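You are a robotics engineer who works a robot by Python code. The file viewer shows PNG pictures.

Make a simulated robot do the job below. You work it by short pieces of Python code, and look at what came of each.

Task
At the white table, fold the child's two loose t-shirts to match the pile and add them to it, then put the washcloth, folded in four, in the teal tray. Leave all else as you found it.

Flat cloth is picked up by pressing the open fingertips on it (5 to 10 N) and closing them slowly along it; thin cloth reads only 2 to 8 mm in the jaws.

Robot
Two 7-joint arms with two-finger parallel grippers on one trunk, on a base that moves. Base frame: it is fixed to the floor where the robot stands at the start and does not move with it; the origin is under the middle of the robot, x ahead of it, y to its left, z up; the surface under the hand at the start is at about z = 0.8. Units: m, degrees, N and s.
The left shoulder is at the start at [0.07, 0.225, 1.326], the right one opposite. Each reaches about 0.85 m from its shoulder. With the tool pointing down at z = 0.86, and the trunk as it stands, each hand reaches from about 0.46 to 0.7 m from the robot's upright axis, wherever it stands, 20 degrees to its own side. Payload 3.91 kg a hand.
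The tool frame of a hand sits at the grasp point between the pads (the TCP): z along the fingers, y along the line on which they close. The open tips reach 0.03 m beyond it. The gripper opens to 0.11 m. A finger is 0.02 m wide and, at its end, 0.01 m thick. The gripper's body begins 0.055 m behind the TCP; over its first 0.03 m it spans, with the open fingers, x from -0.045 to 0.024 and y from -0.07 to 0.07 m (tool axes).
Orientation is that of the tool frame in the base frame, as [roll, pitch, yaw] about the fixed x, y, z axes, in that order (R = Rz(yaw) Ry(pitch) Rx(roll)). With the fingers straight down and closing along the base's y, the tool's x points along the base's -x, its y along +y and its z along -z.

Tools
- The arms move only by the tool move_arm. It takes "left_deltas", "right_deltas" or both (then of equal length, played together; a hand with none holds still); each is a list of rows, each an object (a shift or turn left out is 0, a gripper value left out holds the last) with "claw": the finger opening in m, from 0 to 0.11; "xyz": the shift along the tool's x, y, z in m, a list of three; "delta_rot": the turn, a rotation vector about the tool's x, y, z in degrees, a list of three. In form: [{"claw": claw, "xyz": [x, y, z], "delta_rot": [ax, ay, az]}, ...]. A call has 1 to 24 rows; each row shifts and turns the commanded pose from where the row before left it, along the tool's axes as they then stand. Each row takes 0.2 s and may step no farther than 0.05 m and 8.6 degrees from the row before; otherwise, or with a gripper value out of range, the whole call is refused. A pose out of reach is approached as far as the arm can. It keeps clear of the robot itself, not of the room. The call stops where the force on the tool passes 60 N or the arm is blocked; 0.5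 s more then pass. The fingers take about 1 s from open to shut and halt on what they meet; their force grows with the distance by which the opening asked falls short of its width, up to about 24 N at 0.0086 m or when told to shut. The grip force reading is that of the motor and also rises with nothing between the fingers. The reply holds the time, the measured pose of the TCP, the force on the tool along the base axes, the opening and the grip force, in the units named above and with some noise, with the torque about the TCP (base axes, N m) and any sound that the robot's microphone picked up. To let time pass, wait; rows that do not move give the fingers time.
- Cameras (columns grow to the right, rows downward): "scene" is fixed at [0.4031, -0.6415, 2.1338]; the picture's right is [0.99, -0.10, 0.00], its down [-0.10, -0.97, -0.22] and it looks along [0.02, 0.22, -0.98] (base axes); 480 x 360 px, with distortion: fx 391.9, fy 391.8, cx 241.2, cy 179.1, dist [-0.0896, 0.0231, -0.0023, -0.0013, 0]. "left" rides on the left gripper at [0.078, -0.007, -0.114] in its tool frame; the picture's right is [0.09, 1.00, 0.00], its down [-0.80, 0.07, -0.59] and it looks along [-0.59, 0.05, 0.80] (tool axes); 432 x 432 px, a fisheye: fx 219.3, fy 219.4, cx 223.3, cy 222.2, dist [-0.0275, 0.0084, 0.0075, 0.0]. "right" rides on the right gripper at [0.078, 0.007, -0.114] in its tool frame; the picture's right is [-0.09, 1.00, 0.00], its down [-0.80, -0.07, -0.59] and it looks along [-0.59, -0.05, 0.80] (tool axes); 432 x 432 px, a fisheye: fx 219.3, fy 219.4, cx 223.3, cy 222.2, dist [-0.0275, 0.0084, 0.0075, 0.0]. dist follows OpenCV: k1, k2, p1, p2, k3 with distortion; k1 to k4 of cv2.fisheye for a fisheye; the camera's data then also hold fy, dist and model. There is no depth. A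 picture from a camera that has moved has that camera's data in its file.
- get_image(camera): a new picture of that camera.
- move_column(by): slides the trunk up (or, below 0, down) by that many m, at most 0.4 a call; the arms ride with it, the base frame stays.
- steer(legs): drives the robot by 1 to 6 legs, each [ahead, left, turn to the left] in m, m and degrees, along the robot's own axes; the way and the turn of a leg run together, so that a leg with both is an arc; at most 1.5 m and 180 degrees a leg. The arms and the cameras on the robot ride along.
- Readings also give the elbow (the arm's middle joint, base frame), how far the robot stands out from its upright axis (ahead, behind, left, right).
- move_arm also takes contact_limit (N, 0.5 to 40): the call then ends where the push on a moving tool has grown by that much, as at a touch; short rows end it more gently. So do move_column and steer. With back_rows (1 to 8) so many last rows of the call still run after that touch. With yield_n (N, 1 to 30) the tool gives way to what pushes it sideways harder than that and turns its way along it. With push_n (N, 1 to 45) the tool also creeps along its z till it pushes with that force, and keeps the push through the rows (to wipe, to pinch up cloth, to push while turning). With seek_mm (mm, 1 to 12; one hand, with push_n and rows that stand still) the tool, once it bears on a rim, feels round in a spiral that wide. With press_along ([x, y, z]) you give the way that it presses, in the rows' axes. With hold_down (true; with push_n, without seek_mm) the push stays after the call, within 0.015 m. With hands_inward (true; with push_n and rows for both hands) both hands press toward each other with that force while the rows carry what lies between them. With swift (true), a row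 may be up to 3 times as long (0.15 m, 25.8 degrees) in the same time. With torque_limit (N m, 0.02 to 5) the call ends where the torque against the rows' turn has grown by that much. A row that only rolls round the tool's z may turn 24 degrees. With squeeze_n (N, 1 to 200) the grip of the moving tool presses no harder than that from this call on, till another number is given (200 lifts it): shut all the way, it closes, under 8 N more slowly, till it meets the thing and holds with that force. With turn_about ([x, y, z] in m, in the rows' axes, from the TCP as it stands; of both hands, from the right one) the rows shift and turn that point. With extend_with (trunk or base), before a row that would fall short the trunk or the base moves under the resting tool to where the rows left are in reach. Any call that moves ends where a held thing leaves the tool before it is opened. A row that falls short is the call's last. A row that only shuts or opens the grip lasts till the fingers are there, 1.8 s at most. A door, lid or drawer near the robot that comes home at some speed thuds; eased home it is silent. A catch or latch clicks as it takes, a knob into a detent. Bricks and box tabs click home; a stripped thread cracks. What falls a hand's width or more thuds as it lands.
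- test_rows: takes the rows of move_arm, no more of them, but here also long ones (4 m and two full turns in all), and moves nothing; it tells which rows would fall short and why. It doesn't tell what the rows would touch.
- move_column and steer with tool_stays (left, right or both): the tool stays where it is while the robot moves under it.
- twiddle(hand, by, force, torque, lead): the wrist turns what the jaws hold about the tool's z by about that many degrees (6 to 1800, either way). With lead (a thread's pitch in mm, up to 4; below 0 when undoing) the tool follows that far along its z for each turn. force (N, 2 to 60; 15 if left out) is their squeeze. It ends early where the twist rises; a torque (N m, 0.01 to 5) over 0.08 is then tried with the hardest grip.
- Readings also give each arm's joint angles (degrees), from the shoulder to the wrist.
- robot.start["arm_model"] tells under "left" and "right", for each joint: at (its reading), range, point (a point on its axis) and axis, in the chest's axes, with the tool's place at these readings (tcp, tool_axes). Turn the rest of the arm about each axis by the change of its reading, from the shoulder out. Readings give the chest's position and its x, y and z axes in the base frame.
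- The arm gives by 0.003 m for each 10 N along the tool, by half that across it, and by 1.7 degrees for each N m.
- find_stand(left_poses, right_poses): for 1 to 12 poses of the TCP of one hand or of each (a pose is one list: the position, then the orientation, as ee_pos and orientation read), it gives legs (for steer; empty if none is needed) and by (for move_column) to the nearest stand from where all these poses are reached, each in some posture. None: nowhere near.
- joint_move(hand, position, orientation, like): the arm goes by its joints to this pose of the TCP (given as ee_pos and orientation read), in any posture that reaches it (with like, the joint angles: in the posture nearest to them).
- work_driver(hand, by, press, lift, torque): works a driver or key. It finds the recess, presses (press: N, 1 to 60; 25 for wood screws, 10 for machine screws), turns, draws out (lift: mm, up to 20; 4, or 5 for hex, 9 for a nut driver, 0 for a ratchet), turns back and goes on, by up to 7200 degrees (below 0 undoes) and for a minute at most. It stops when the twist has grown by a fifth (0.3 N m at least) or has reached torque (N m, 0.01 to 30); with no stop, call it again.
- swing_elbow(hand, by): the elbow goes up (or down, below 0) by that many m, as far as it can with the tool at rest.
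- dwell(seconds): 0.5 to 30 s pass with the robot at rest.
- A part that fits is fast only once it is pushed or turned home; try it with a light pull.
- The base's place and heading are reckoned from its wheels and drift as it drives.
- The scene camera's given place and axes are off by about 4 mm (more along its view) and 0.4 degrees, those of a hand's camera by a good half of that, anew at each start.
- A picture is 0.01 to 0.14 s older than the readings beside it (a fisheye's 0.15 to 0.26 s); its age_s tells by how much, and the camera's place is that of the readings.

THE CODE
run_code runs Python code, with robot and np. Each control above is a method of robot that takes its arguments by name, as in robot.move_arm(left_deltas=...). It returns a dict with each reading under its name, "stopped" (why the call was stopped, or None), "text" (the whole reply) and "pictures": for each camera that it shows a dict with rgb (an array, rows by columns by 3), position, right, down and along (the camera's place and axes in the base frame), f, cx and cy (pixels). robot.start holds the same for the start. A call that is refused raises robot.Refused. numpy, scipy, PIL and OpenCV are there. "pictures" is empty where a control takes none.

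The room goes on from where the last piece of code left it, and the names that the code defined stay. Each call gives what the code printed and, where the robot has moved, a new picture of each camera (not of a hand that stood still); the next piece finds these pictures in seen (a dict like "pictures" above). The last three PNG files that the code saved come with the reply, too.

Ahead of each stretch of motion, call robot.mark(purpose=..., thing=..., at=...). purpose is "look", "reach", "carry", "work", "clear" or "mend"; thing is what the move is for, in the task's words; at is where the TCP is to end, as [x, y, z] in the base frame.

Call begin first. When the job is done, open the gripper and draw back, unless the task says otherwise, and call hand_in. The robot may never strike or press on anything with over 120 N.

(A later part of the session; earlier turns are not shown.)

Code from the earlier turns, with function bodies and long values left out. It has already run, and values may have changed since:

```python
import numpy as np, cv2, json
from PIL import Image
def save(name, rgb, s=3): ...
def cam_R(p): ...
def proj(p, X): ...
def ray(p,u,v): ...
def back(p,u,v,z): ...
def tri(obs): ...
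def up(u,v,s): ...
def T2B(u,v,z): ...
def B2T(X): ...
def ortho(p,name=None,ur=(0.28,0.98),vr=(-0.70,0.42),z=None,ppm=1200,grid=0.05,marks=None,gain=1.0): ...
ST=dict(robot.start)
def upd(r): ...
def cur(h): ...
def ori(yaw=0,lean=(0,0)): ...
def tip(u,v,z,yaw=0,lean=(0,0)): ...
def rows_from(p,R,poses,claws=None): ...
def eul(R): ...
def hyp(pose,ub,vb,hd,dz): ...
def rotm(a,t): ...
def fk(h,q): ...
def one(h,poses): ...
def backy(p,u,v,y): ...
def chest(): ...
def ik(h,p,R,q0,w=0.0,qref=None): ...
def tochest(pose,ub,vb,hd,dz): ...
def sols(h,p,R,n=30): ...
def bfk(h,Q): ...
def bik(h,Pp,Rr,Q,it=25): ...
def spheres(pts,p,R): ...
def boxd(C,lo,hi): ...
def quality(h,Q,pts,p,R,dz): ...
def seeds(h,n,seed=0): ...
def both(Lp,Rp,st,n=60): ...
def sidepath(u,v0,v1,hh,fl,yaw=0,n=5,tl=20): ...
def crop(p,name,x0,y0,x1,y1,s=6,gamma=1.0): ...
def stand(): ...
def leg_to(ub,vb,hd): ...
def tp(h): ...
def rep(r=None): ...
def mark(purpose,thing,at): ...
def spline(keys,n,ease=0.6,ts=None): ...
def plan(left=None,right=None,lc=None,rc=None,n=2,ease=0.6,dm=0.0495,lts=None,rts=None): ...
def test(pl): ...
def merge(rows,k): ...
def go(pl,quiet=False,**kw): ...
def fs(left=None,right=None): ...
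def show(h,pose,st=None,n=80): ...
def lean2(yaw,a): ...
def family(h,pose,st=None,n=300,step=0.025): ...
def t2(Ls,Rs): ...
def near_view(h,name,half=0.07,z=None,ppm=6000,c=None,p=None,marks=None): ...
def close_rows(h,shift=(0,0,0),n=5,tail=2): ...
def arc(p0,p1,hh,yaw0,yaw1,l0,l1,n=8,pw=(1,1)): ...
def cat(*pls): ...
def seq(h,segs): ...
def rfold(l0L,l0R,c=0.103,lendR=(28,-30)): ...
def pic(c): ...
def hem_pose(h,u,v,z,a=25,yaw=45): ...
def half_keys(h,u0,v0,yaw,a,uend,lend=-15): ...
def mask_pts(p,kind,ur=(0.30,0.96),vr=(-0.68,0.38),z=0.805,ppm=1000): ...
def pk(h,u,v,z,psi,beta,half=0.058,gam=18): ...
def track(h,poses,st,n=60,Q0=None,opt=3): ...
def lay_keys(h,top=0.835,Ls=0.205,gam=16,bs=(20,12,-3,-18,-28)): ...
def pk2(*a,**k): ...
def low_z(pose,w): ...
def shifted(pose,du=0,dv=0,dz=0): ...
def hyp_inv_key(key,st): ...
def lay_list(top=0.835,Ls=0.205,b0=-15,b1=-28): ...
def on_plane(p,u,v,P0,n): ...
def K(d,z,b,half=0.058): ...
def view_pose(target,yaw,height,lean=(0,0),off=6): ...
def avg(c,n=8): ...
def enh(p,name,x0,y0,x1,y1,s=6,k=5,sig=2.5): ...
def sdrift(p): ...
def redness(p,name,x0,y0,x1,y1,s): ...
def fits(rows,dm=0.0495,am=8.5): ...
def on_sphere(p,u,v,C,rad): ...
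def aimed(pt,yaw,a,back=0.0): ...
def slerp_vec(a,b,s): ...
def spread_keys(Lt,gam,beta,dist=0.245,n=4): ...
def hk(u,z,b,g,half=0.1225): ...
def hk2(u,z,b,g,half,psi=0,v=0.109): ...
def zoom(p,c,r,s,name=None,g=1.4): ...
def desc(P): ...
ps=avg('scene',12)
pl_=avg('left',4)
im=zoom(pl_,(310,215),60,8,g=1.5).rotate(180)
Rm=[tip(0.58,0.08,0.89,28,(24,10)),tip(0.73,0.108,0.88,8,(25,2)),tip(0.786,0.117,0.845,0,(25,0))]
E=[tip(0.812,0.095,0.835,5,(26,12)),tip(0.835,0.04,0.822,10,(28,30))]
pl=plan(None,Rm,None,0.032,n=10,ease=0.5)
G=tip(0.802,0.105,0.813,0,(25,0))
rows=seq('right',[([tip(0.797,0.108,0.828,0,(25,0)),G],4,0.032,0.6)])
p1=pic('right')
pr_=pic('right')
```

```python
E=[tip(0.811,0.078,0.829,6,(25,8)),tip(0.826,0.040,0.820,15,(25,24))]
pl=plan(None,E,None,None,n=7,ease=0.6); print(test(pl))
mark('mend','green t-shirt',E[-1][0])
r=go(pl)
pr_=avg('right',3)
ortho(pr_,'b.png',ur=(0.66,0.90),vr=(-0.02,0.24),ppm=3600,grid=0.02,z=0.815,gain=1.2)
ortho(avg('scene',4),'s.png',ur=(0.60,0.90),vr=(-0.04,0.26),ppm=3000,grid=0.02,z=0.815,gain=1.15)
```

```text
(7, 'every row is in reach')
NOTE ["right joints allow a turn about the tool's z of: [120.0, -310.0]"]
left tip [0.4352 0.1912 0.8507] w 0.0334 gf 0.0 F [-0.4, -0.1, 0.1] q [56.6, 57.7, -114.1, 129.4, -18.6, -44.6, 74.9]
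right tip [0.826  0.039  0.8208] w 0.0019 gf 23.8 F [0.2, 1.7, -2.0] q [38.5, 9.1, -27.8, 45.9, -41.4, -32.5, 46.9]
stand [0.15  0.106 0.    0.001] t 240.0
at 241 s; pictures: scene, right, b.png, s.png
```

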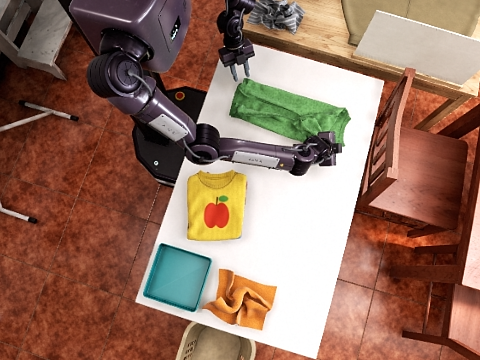

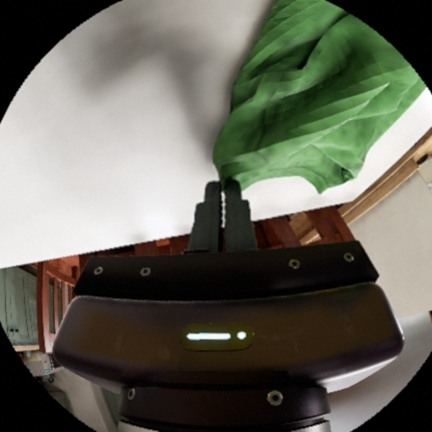

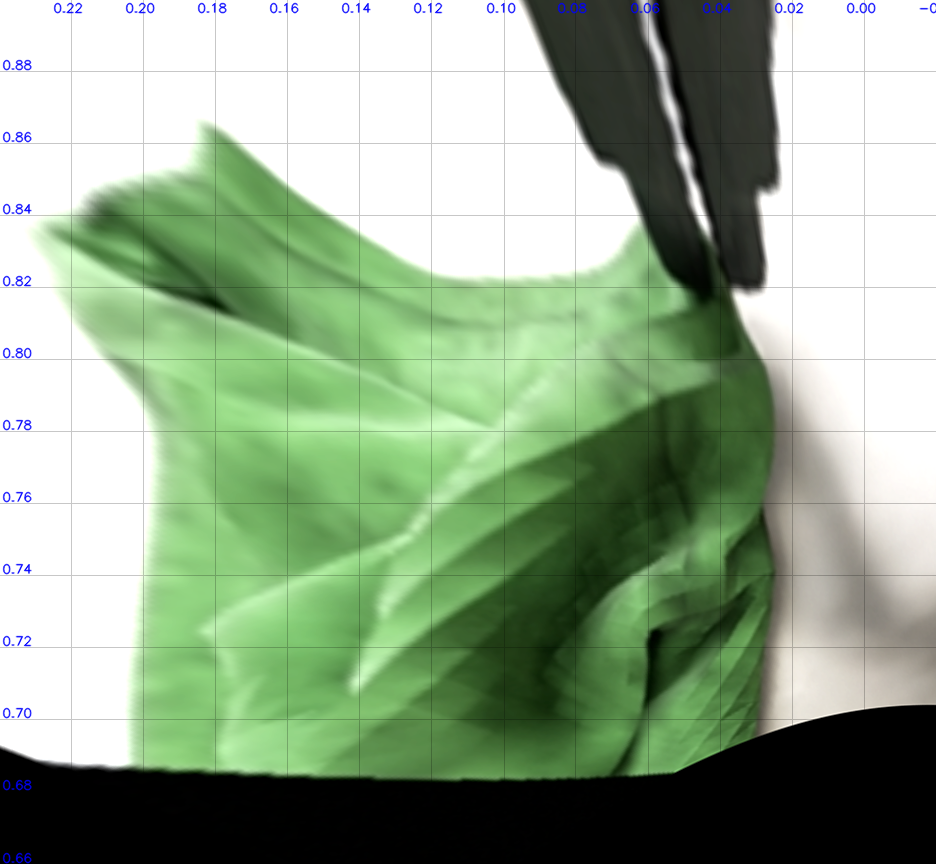

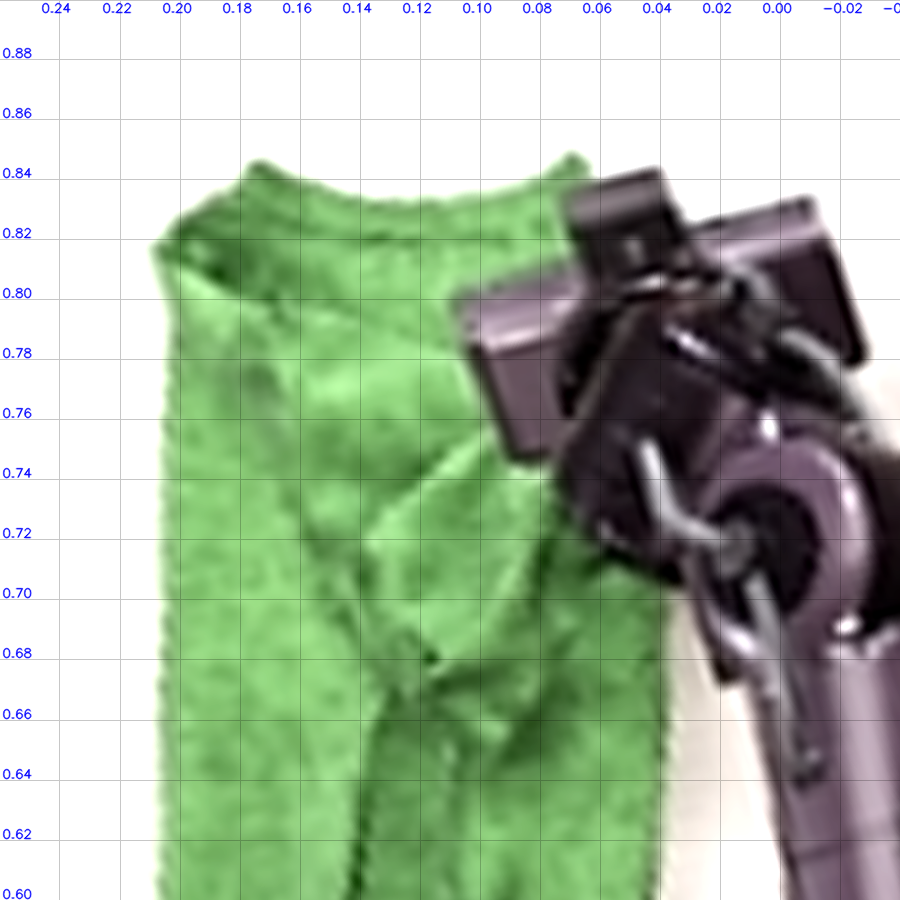

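```python
c0=tip(0.827,0.039,0.821,15,(25,24))
Rb=[tip(0.828,0.028,0.85,15,(26,22)),tip(0.77,0.02,0.89,22,(25,20)),tip(0.58,0.035,0.895,38,(21,19)),hem_pose('right',0.432,0.062,0.848,25,50)]
R=seq('right',[([c0],2,0.016,0.5),(Rb[:1],2,0.018,0.0),(Rb[1:],11,0.034,0.3)])
print(fits(R,0.0495),test({'right_deltas':R}))
if fits(R,0.0495):
    mark('mend','green t-shirt',Rb[-1][0])
    r=go({'right_deltas':R})
    ps=avg('scene',8)
    ortho(ps,'s.png',ur=(0.38,0.90),vr=(-0.04,0.30),ppm=1900,grid=0.02,z=0.812,gain=1.1)
    pr_=avg('right',3)
    ortho(pr_,'b.png',ur=(0.38,0.58),vr=(0.02,0.26),ppm=4000,grid=0.02,z=0.812,gain=1.4)
```

```text
True (15, 'every row is in reach')
NOTE ["right joints allow a turn about the tool's z of: [170.0, -280.0]"]
left tip [0.4351 0.191  0.8506] w 0.0334 gf 0.1 F [0.0, 0.0, 0.3] q [56.8, 57.6, -113.9, 129.3, -19.3, -44.4, 75.4]
right tip [0.4322 0.0623 0.8462] w 0.0346 gf 0.0 F [-0.1, 1.0, -0.9] q [-8.1, 44.2, -47.5, 126.3, -28.7, -56.4, 41.4]
stand [ 0.15   0.106  0.    -0.   ] t 244.9
at 245 s; pictures: scene, right, s.png, b.png
```

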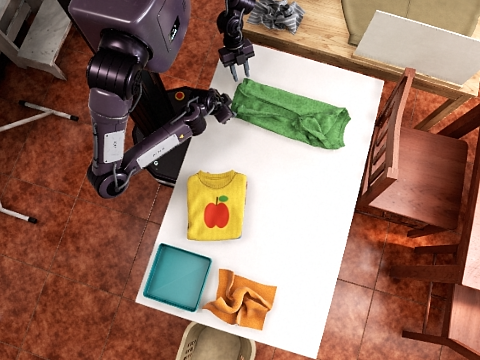

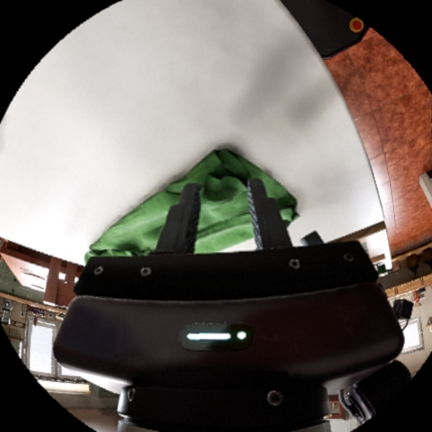

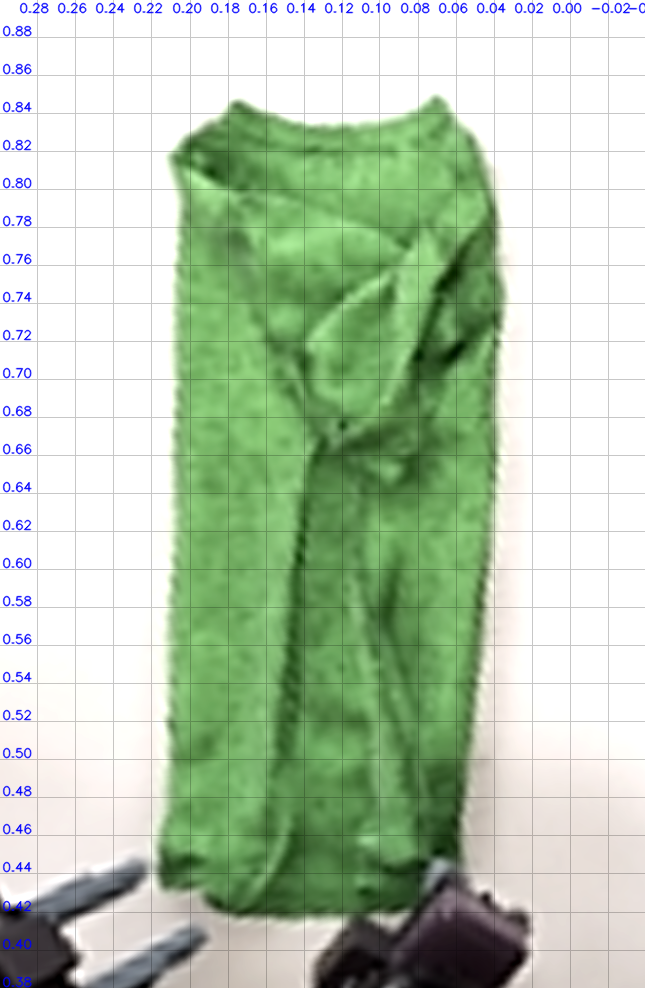

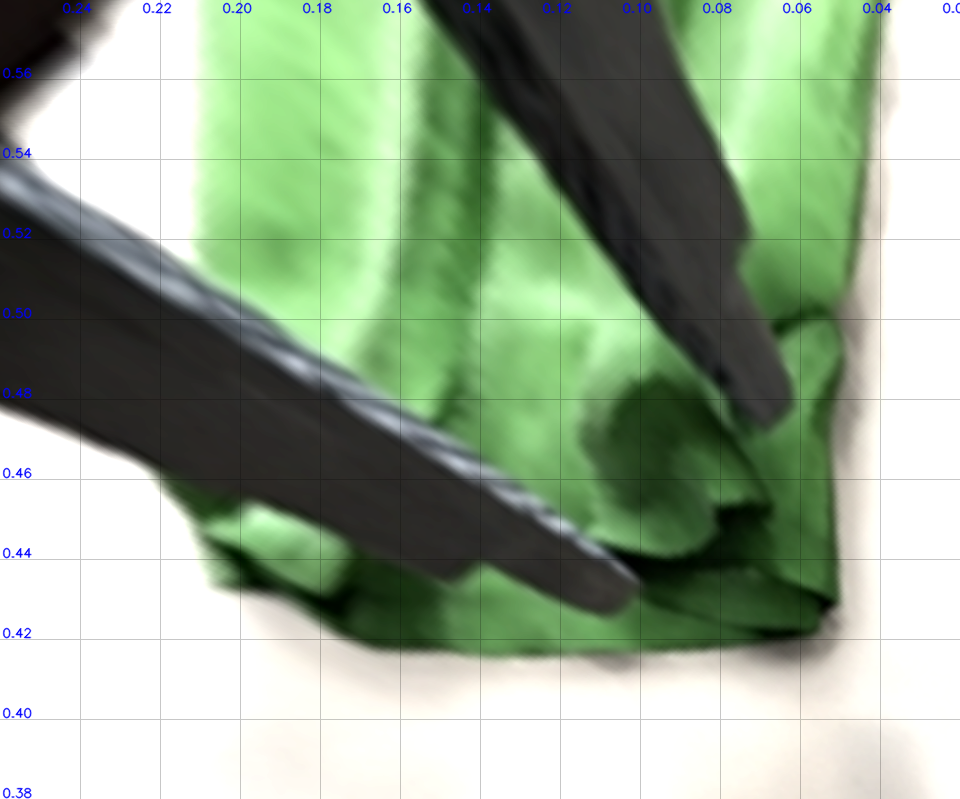

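```python
Lg=hem_pose('left',0.448,0.187,0.8035,25,50); Rg=hem_pose('right',0.447,0.078,0.8035,25,50)
mark('reach','green t-shirt',Lg[0])
pl=plan([Lg],[Rg],0.034,0.034,n=5,ease=0.8)
r=go(pl,quiet=True); print(ST['left_wrist_force'],ST['right_wrist_force'],tp('left'),tp('right'))
```

```text
NOTE ["left joints allow a turn about the tool's z of: [260.0, -200.0]", "right joints allow a turn about the tool's z of: [150.0, -280.0]"]
[-0.7, 1.6, 7.9] [-2.1, -1.1, 8.1] [0.44790849 0.18649084 0.8057331 ] [0.44722405 0.07850812 0.80597856]
at 247 s; pictures: scene, right, left
```

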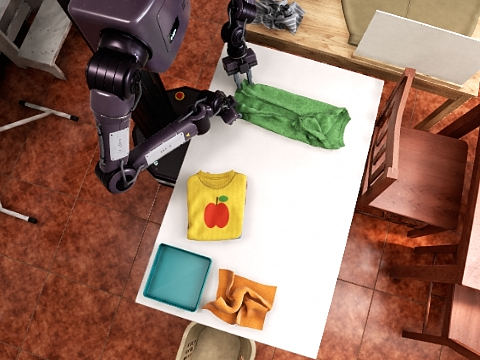

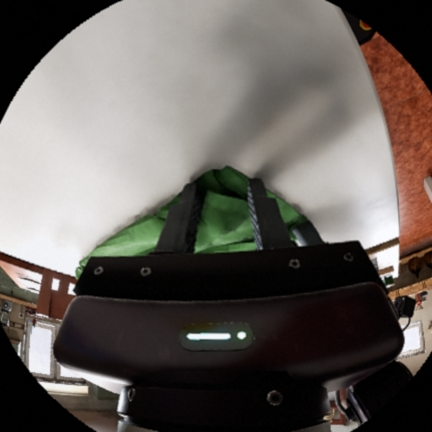

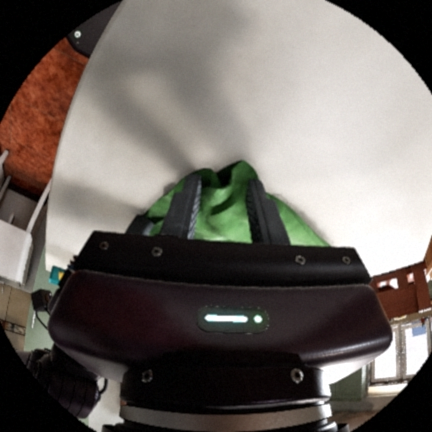

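```python
mark('work','green t-shirt',cur('left')[0])
r=go({'left_deltas':close_rows('left',(0,0,0),4,0),'right_deltas':close_rows('right',(0,0,0),4,0)})
pl_=pic('left'); pr_=pic('right')
Image.fromarray(np.hstack([np.array(zoom(pl_,(222,190),70,5)),np.array(zoom(pr_,(222,190),70,5))])).save('h.png')
def hk3(h,u0,v0,v1,uend,lend,zend=0.85):
    s=-1 if h=='left' else 1
    ks=[(u0+0.03,0.852,16),(u0+0.10,0.94,12),(u0+0.195,0.985,7),(uend-0.068,0.94,(lend+7)/2),(uend,zend,lend)]
    return [tip(u,v0+(v1-v0)*(i+1)/5,z,s*(50+20*(i+1)/5),(l,s*20)) for i,(u,z,l) in enumerate(ks)]
for lend in(-8,-4,0):
    Lk=hk3('left',0.448,0.187,0.180,0.795,lend); Rk=hk3('right',0.447,0.078,0.060,0.795,lend)
    print(lend,t2(Lk,Rk))
```

```text
NOTE ["left joints allow a turn about the tool's z of: [260.0, -200.0]", "right joints allow a turn about the tool's z of: [150.0, -280.0]"]
left tip [0.4485 0.1865 0.8057] w 0.0046 gf 24.4 F [0.1, 1.9, 6.5] q [53.7, 52.2, -115.1, 119.8, -13.6, -41.1, 71.8]
right tip [0.4477 0.0793 0.8059] w 0.0076 gf 2.1 F [-0.1, 0.5, 6.7] q [-4.5, 39.2, -52.4, 116.6, -21.8, -53.5, 34.5]
stand [0.15  0.106 0.    0.   ] t 253.6
-8 left hand would fall short: row 5 (row 5: joint 3 at its end (1 is at the shoulder); short by 0.014 m and 1.0 degrees) | right hand would fall short: row 5 (row 5: joint 3 at its end (1 is at the shoulder); short by 0.019 m and 1.0 degrees)
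-4 right hand would fall short: row 5 (row 5: joint 3 at its end (1 is at the shoulder); short by 0.004 m and 0.0 degrees)
0 every row is in reach
at 254 s; pictures: scene, right, left, h.png
```

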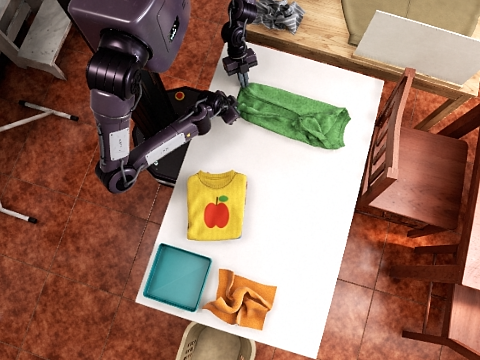

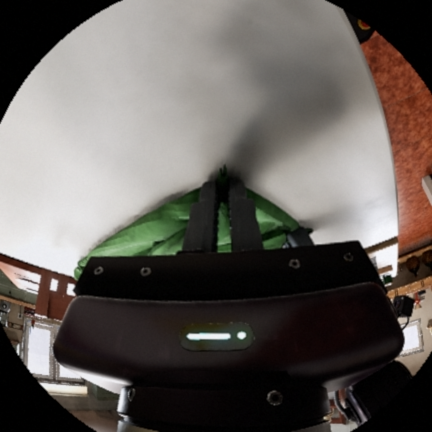

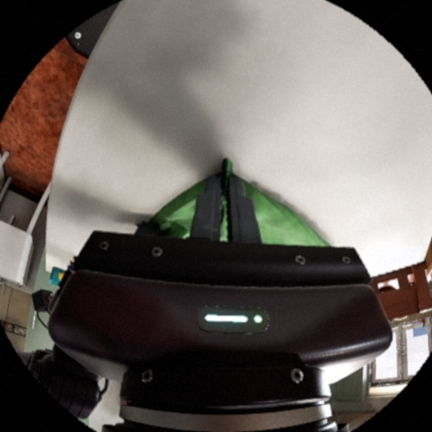

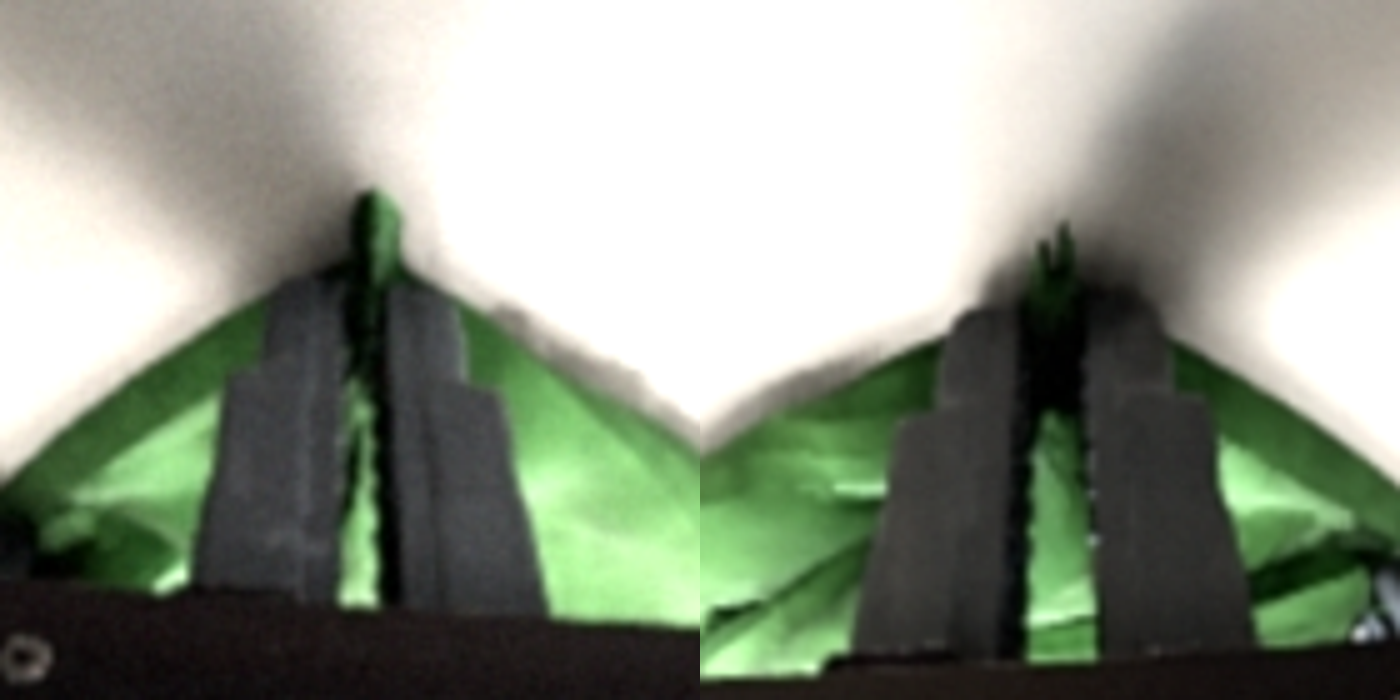

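```python
def hk3(h,u0,v0,v1,uend,lend,zend=0.85):
    s=-1 if h=='left' else 1
    ks=[(u0+0.03,0.852,16),(u0+0.10,0.935,13),(u0+0.192,0.974,9),(uend-0.068,0.935,(lend+9)/2),(uend,zend,lend)]
    return [tip(u,v0+(v1-v0)*(i+1)/5,z,s*(50+20*(i+1)/5),(l,s*20)) for i,(u,z,l) in enumerate(ks)]
Lk=hk3('left',0.448,0.187,0.180,0.79,0,0.853); Rk=hk3('right',0.447,0.078,0.060,0.79,0,0.853)
pl=plan(Lk,Rk,0.0,0.0,n=18,ease=0.7); t=test(pl); print(t)
if 'every' in t[1]:
    mark('work','green t-shirt',Lk[-1][0])
    r=go(pl)
    ortho(avg('scene',4),'s.png',ur=(0.55,0.92),vr=(-0.06,0.31),ppm=2400,grid=0.02,z=0.82,gain=1.1)
    pl_=pic('left'); pr_=pic('right')
    ortho(pl_,'a.png',ur=(0.58,0.90),vr=(-0.02,0.28),ppm=2800,grid=0.02,z=0.815,gain=1.3)
    ortho(pr_,'b.png',ur=(0.58,0.90),vr=(-0.02,0.28),ppm=2800,grid=0.02,z=0.815,gain=1.3)
```

```text
(18, 'every row is in reach')
NOTE ["left joints allow a turn about the tool's z of: [260.0, -120.0]", "right joints allow a turn about the tool's z of: [110.0, -260.0]"]
left tip [0.7935 0.1791 0.8499] w 0.0046 gf 24.0 F [-0.5, 0.5, 0.8] q [74.5, -0.1, -115.7, 20.0, -54.2, 34.4, 52.5]
right tip [0.7931 0.0588 0.8476] w 0.0046 gf 23.7 F [0.5, 1.2, -0.3] q [73.6, -5.6, -122.2, 15.2, -51.1, 39.4, 58.3]
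stand [ 0.15   0.106  0.    -0.   ] t 258.0
at 258 s; pictures: scene, right, left, s.png, a.png, b.png
```

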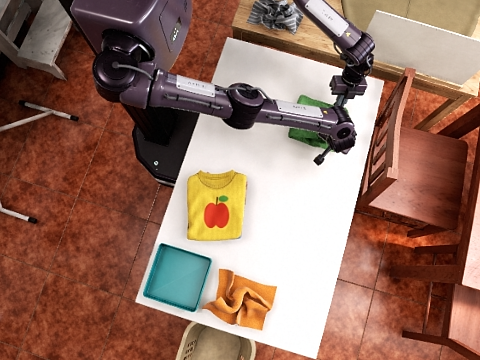

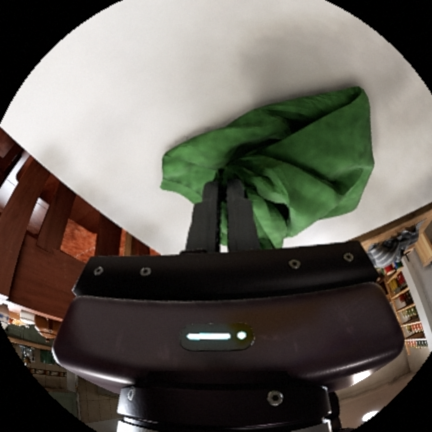

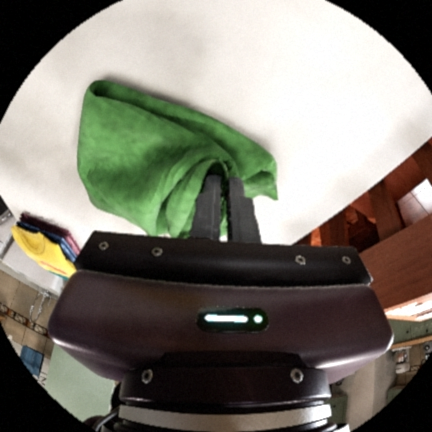

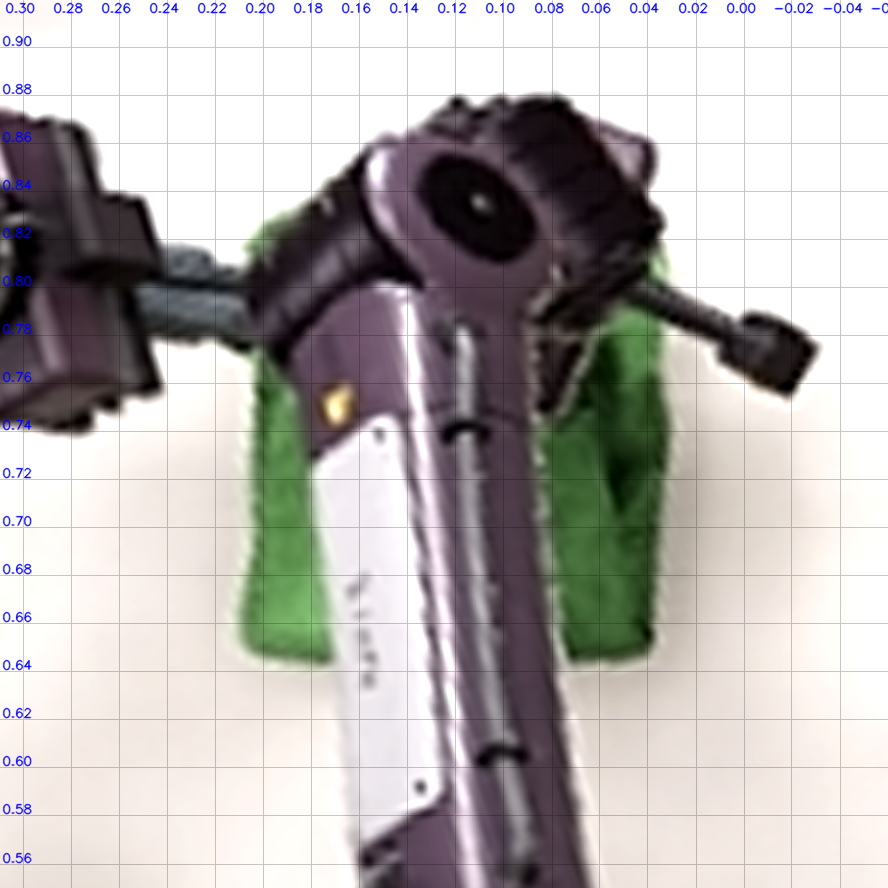

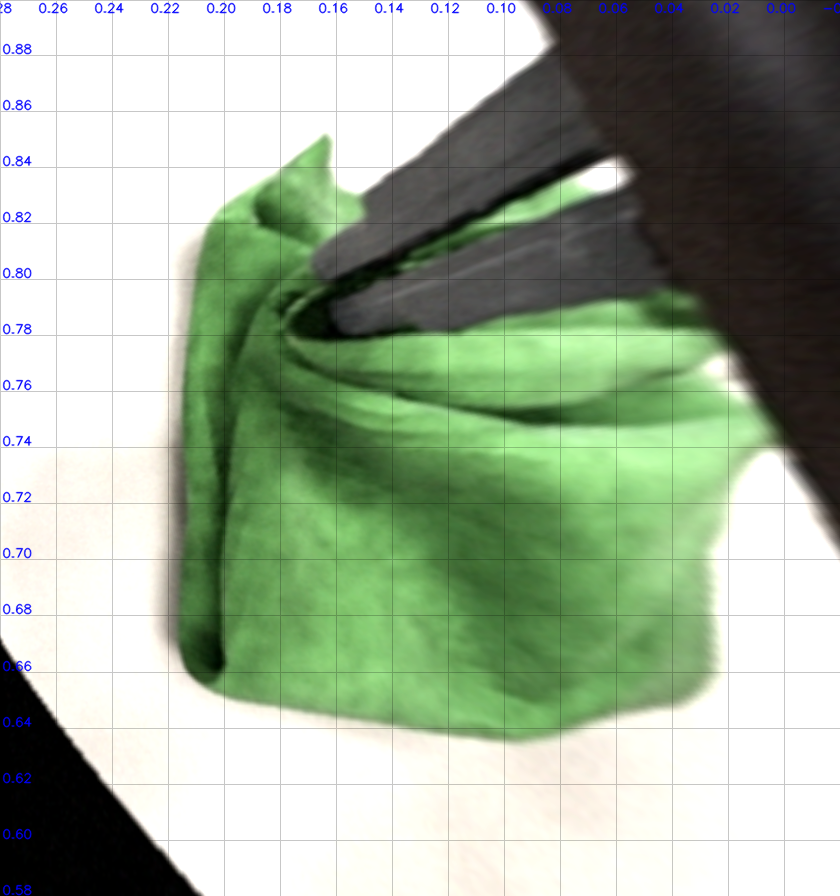

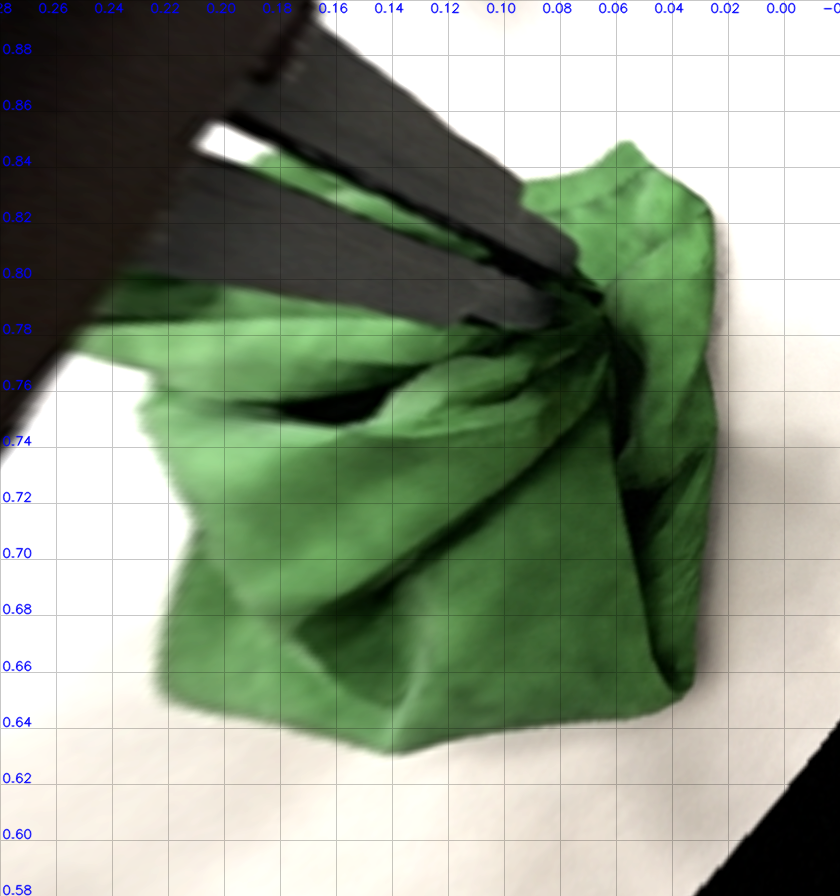

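```python
def yl(h): return -70 if h=='left' else 70
def sg(h): return 1 if h=='left' else -1
rows={}
for h,v in(('left',0.180),('right',0.059)):
    s=sg(h)
    A=tip(0.799,v+s*0.003,0.846,yl(h),(5,-s*20))
    B=[tip(0.803,v+s*0.018,0.878,yl(h)-s*5,(10,-s*21))]
    C=[tip(0.74,v+s*0.018,0.905,yl(h)-s*18,(20,-s*21)),pk(h,0.642,0.122,0.868,0,30)]
    rr=seq(h,[([A],3,0.02,0.5),(B,3,0.022,0.1),(C,8,0.042,0.4)])
    for i in range(3): rr[i]['claw']=float(0.005+0.015*(i+1)/3)
    rows[h+'_deltas']=rr; print(fits(rr,0.0495))
print(test(rows))
```

```text
True
True
(14, 'every row is in reach')
at 258 s; pictures: scene
```

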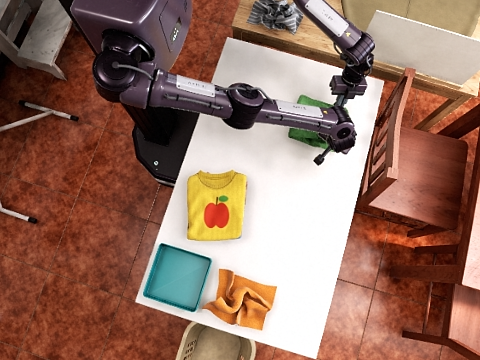

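```python
mark('clear','green t-shirt',tip(0.803,0.198,0.878,-75,(10,-21))[0])
go({k:v[:6] for k,v in rows.items()},quiet=True)
mark('reach','green t-shirt',pk('left',0.642,0.122,0.868,0,30)[0])
r=go({k:v[6:] for k,v in rows.items()})
ortho(avg('scene',4),'s.png',ur=(0.55,0.92),vr=(-0.06,0.31),ppm=2400,grid=0.02,z=0.82,gain=1.1)
pl_=pic('left'); pr_=pic('right')
ortho(pl_,'a.png',ur=(0.58,0.90),vr=(-0.02,0.28),ppm=2800,grid=0.02,z=0.815,gain=1.3)
ortho(pr_,'b.png',ur=(0.58,0.90),vr=(-0.02,0.28),ppm=2800,grid=0.02,z=0.815,gain=1.3)
```

```text
NOTE ["left joints allow a turn about the tool's z of: [250.0, -230.0]", "right joints allow a turn about the tool's z of: [220.0, -260.0]"]
NOTE ["left joints allow a turn about the tool's z of: [230.0, -240.0]", "right joints allow a turn about the tool's z of: [250.0, -240.0]"]
left tip [0.6391 0.1813 0.8701] w 0.0426 gf 0.0 F [0.2, 0.1, 0.5] q [68.4, 46.1, -108.0, 107.9, -23.2, -33.7, 34.1]
right tip [0.6381 0.0616 0.8689] w 0.0426 gf 0.1 F [0.3, -0.2, -0.8] q [73.2, 39.1, -113.5, 106.2, -23.4, -35.0, 41.1]
stand [0.15  0.106 0.    0.   ] t 263.6
at 264 s; pictures: scene, right, left, s.png, a.png, b.png
```

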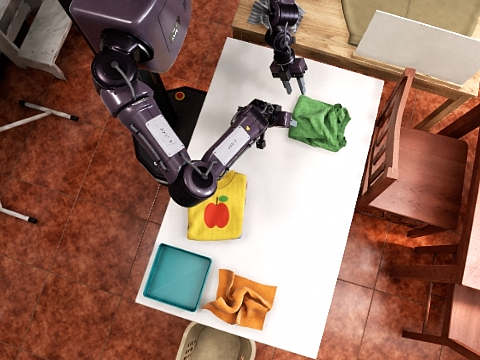

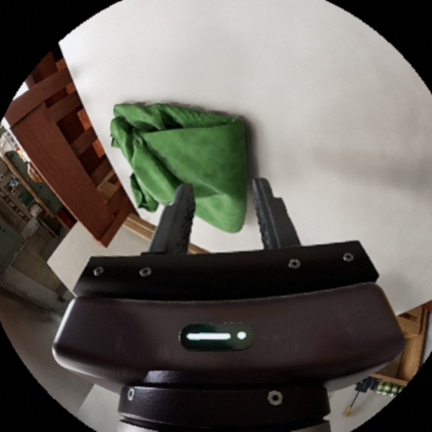

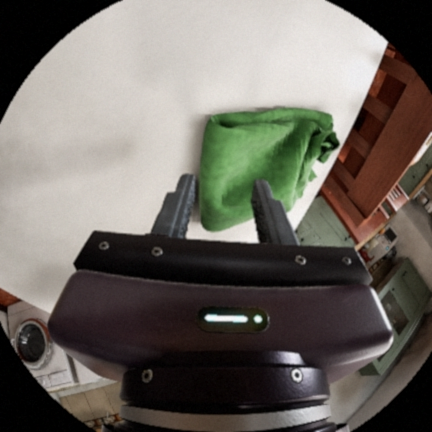

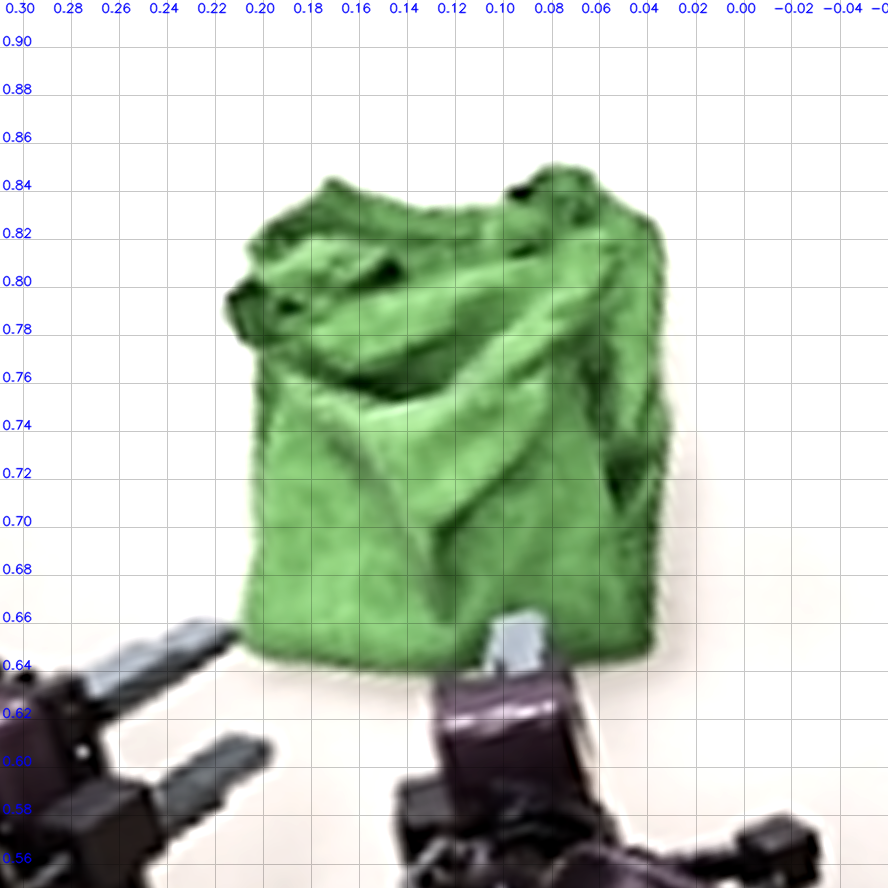

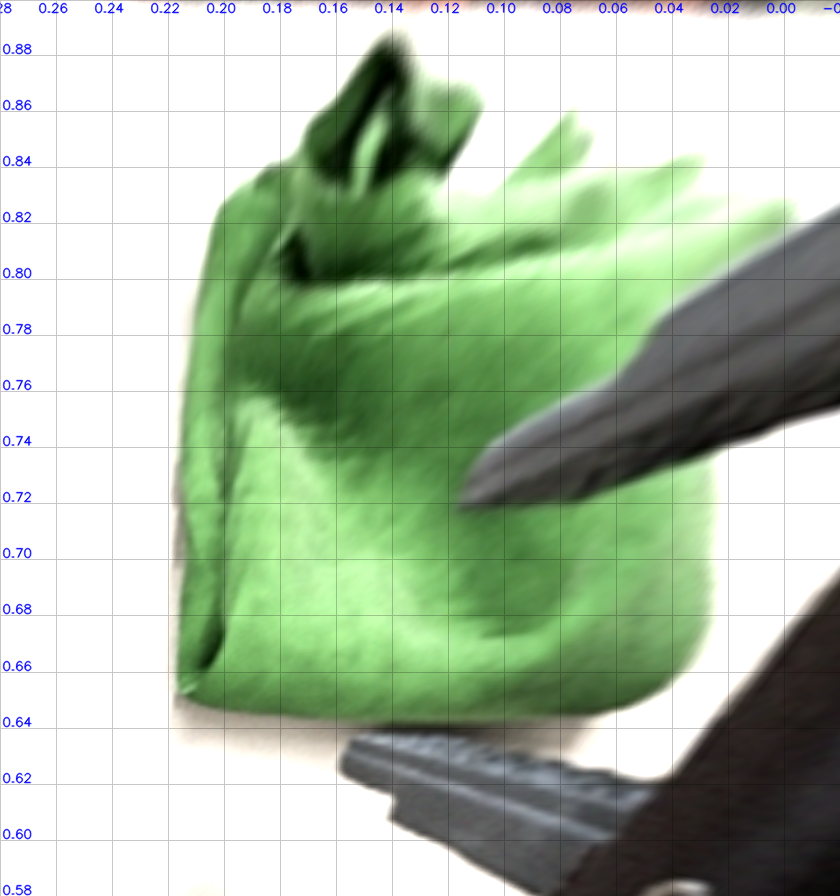

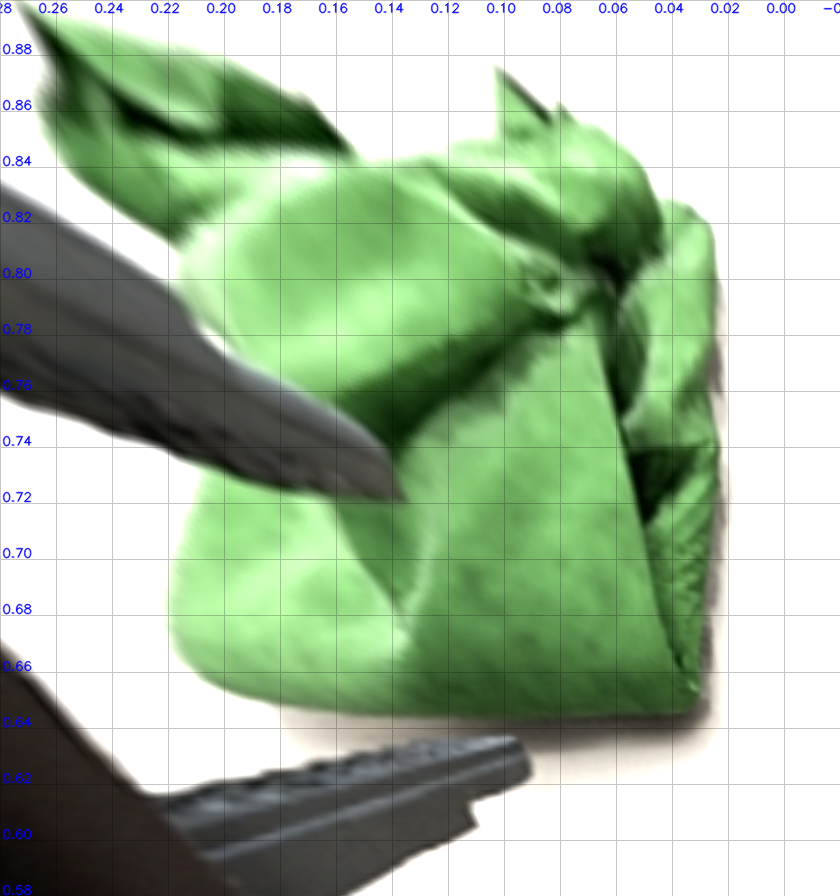

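```python
z=0.82; P=pk('left',0.653,0.121,z,0,30); z+=0.8025-low_z(P,0.04); print(z)
Lg=pk('left',0.654,0.121,z,0,30); Rg=pk('right',0.653,0.121,z,0,30)
mark('reach','green t-shirt',Lg[0])
pl=plan([shifted(Lg,-0.006,0,0.018),Lg],[shifted(Rg,-0.006,0,0.018),Rg],0.04,0.04,n=5,ease=0.8)
r=go(pl,quiet=True); print(ST['left_wrist_force'],ST['right_wrist_force'],tp('left'),tp('right'))
pl_=pic('left'); pr_=pic('right')
Image.fromarray(np.hstack([np.array(zoom(pl_,(232,170),80,5)),np.array(zoom(pr_,(212,170),80,5))])).save('h.png')
```

```text
0.8189085491059683
NOTE ["left joints allow a turn about the tool's z of: [230.0, -250.0]", "right joints allow a turn about the tool's z of: [250.0, -230.0]"]
[-0.9, 0.8, -0.3] [-0.3, 1.7, 0.5] [0.65325746 0.17903095 0.81854436] [0.65285076 0.06377358 0.81947511]
at 265 s; pictures: scene, right, left, h.png
```

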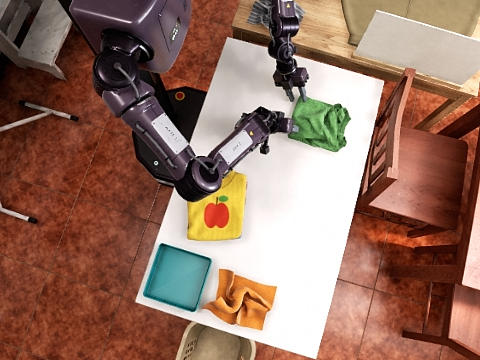

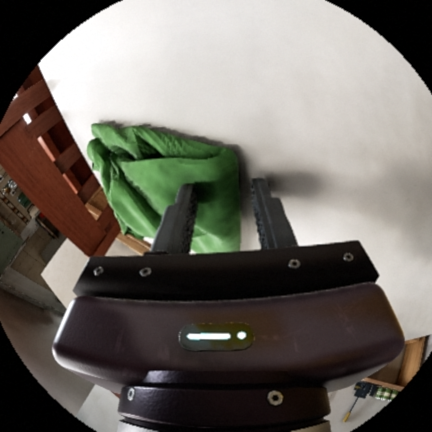

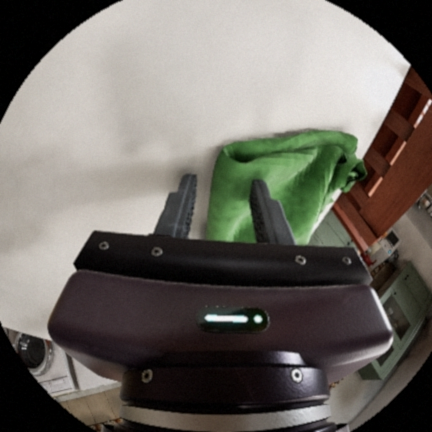

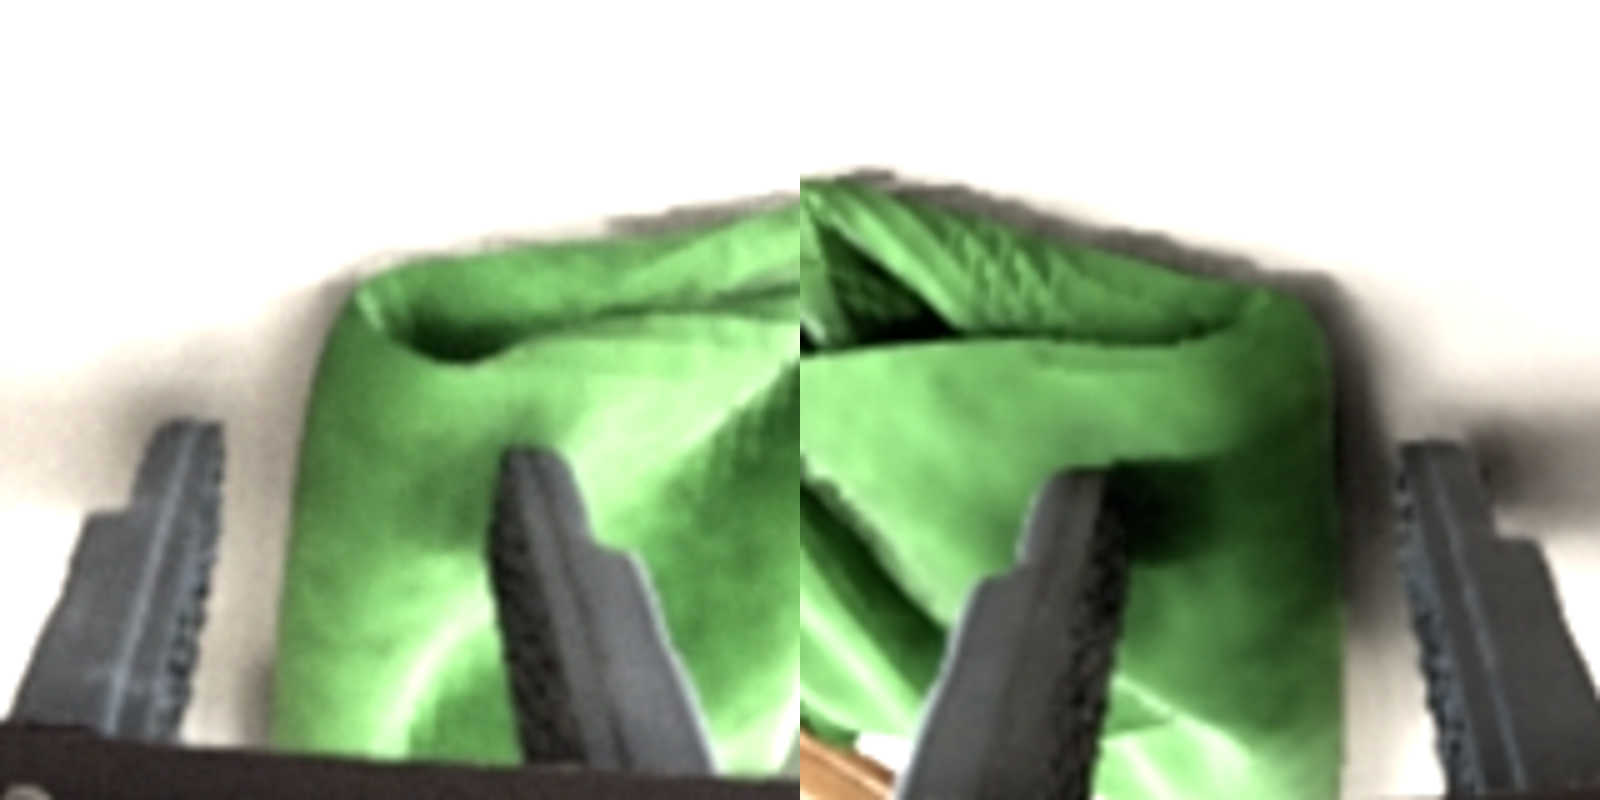

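```python
mark('work','green t-shirt',cur('left')[0])
r=go({'left_deltas':close_rows('left',(0.02,0,-0.009),5,0),'right_deltas':close_rows('right',(0.02,0,-0.0095),5,0)})
pl_=pic('left'); pr_=pic('right')
Image.fromarray(np.hstack([np.array(zoom(pl_,(232,170),80,5)),np.array(zoom(pr_,(212,170),80,5))])).save('h.png')
```

```text
NOTE ["left joints allow a turn about the tool's z of: [230.0, -250.0]", "right joints allow a turn about the tool's z of: [250.0, -230.0]"]
left tip [0.6736 0.1796 0.8105] w 0.0087 gf 4.6 F [-2.8, 0.5, 2.1] q [64.1, 38.3, -110.2, 92.5, -15.9, -27.7, 29.6]
right tip [0.6729 0.064  0.811 ] w 0.0087 gf 6.9 F [-0.6, 3.0, 1.6] q [68.0, 32.3, -115.7, 91.1, -15.0, -28.9, 35.7]
stand [0.15  0.106 0.    0.   ] t 266.5
at 267 s; pictures: scene, right, left, h.png
```

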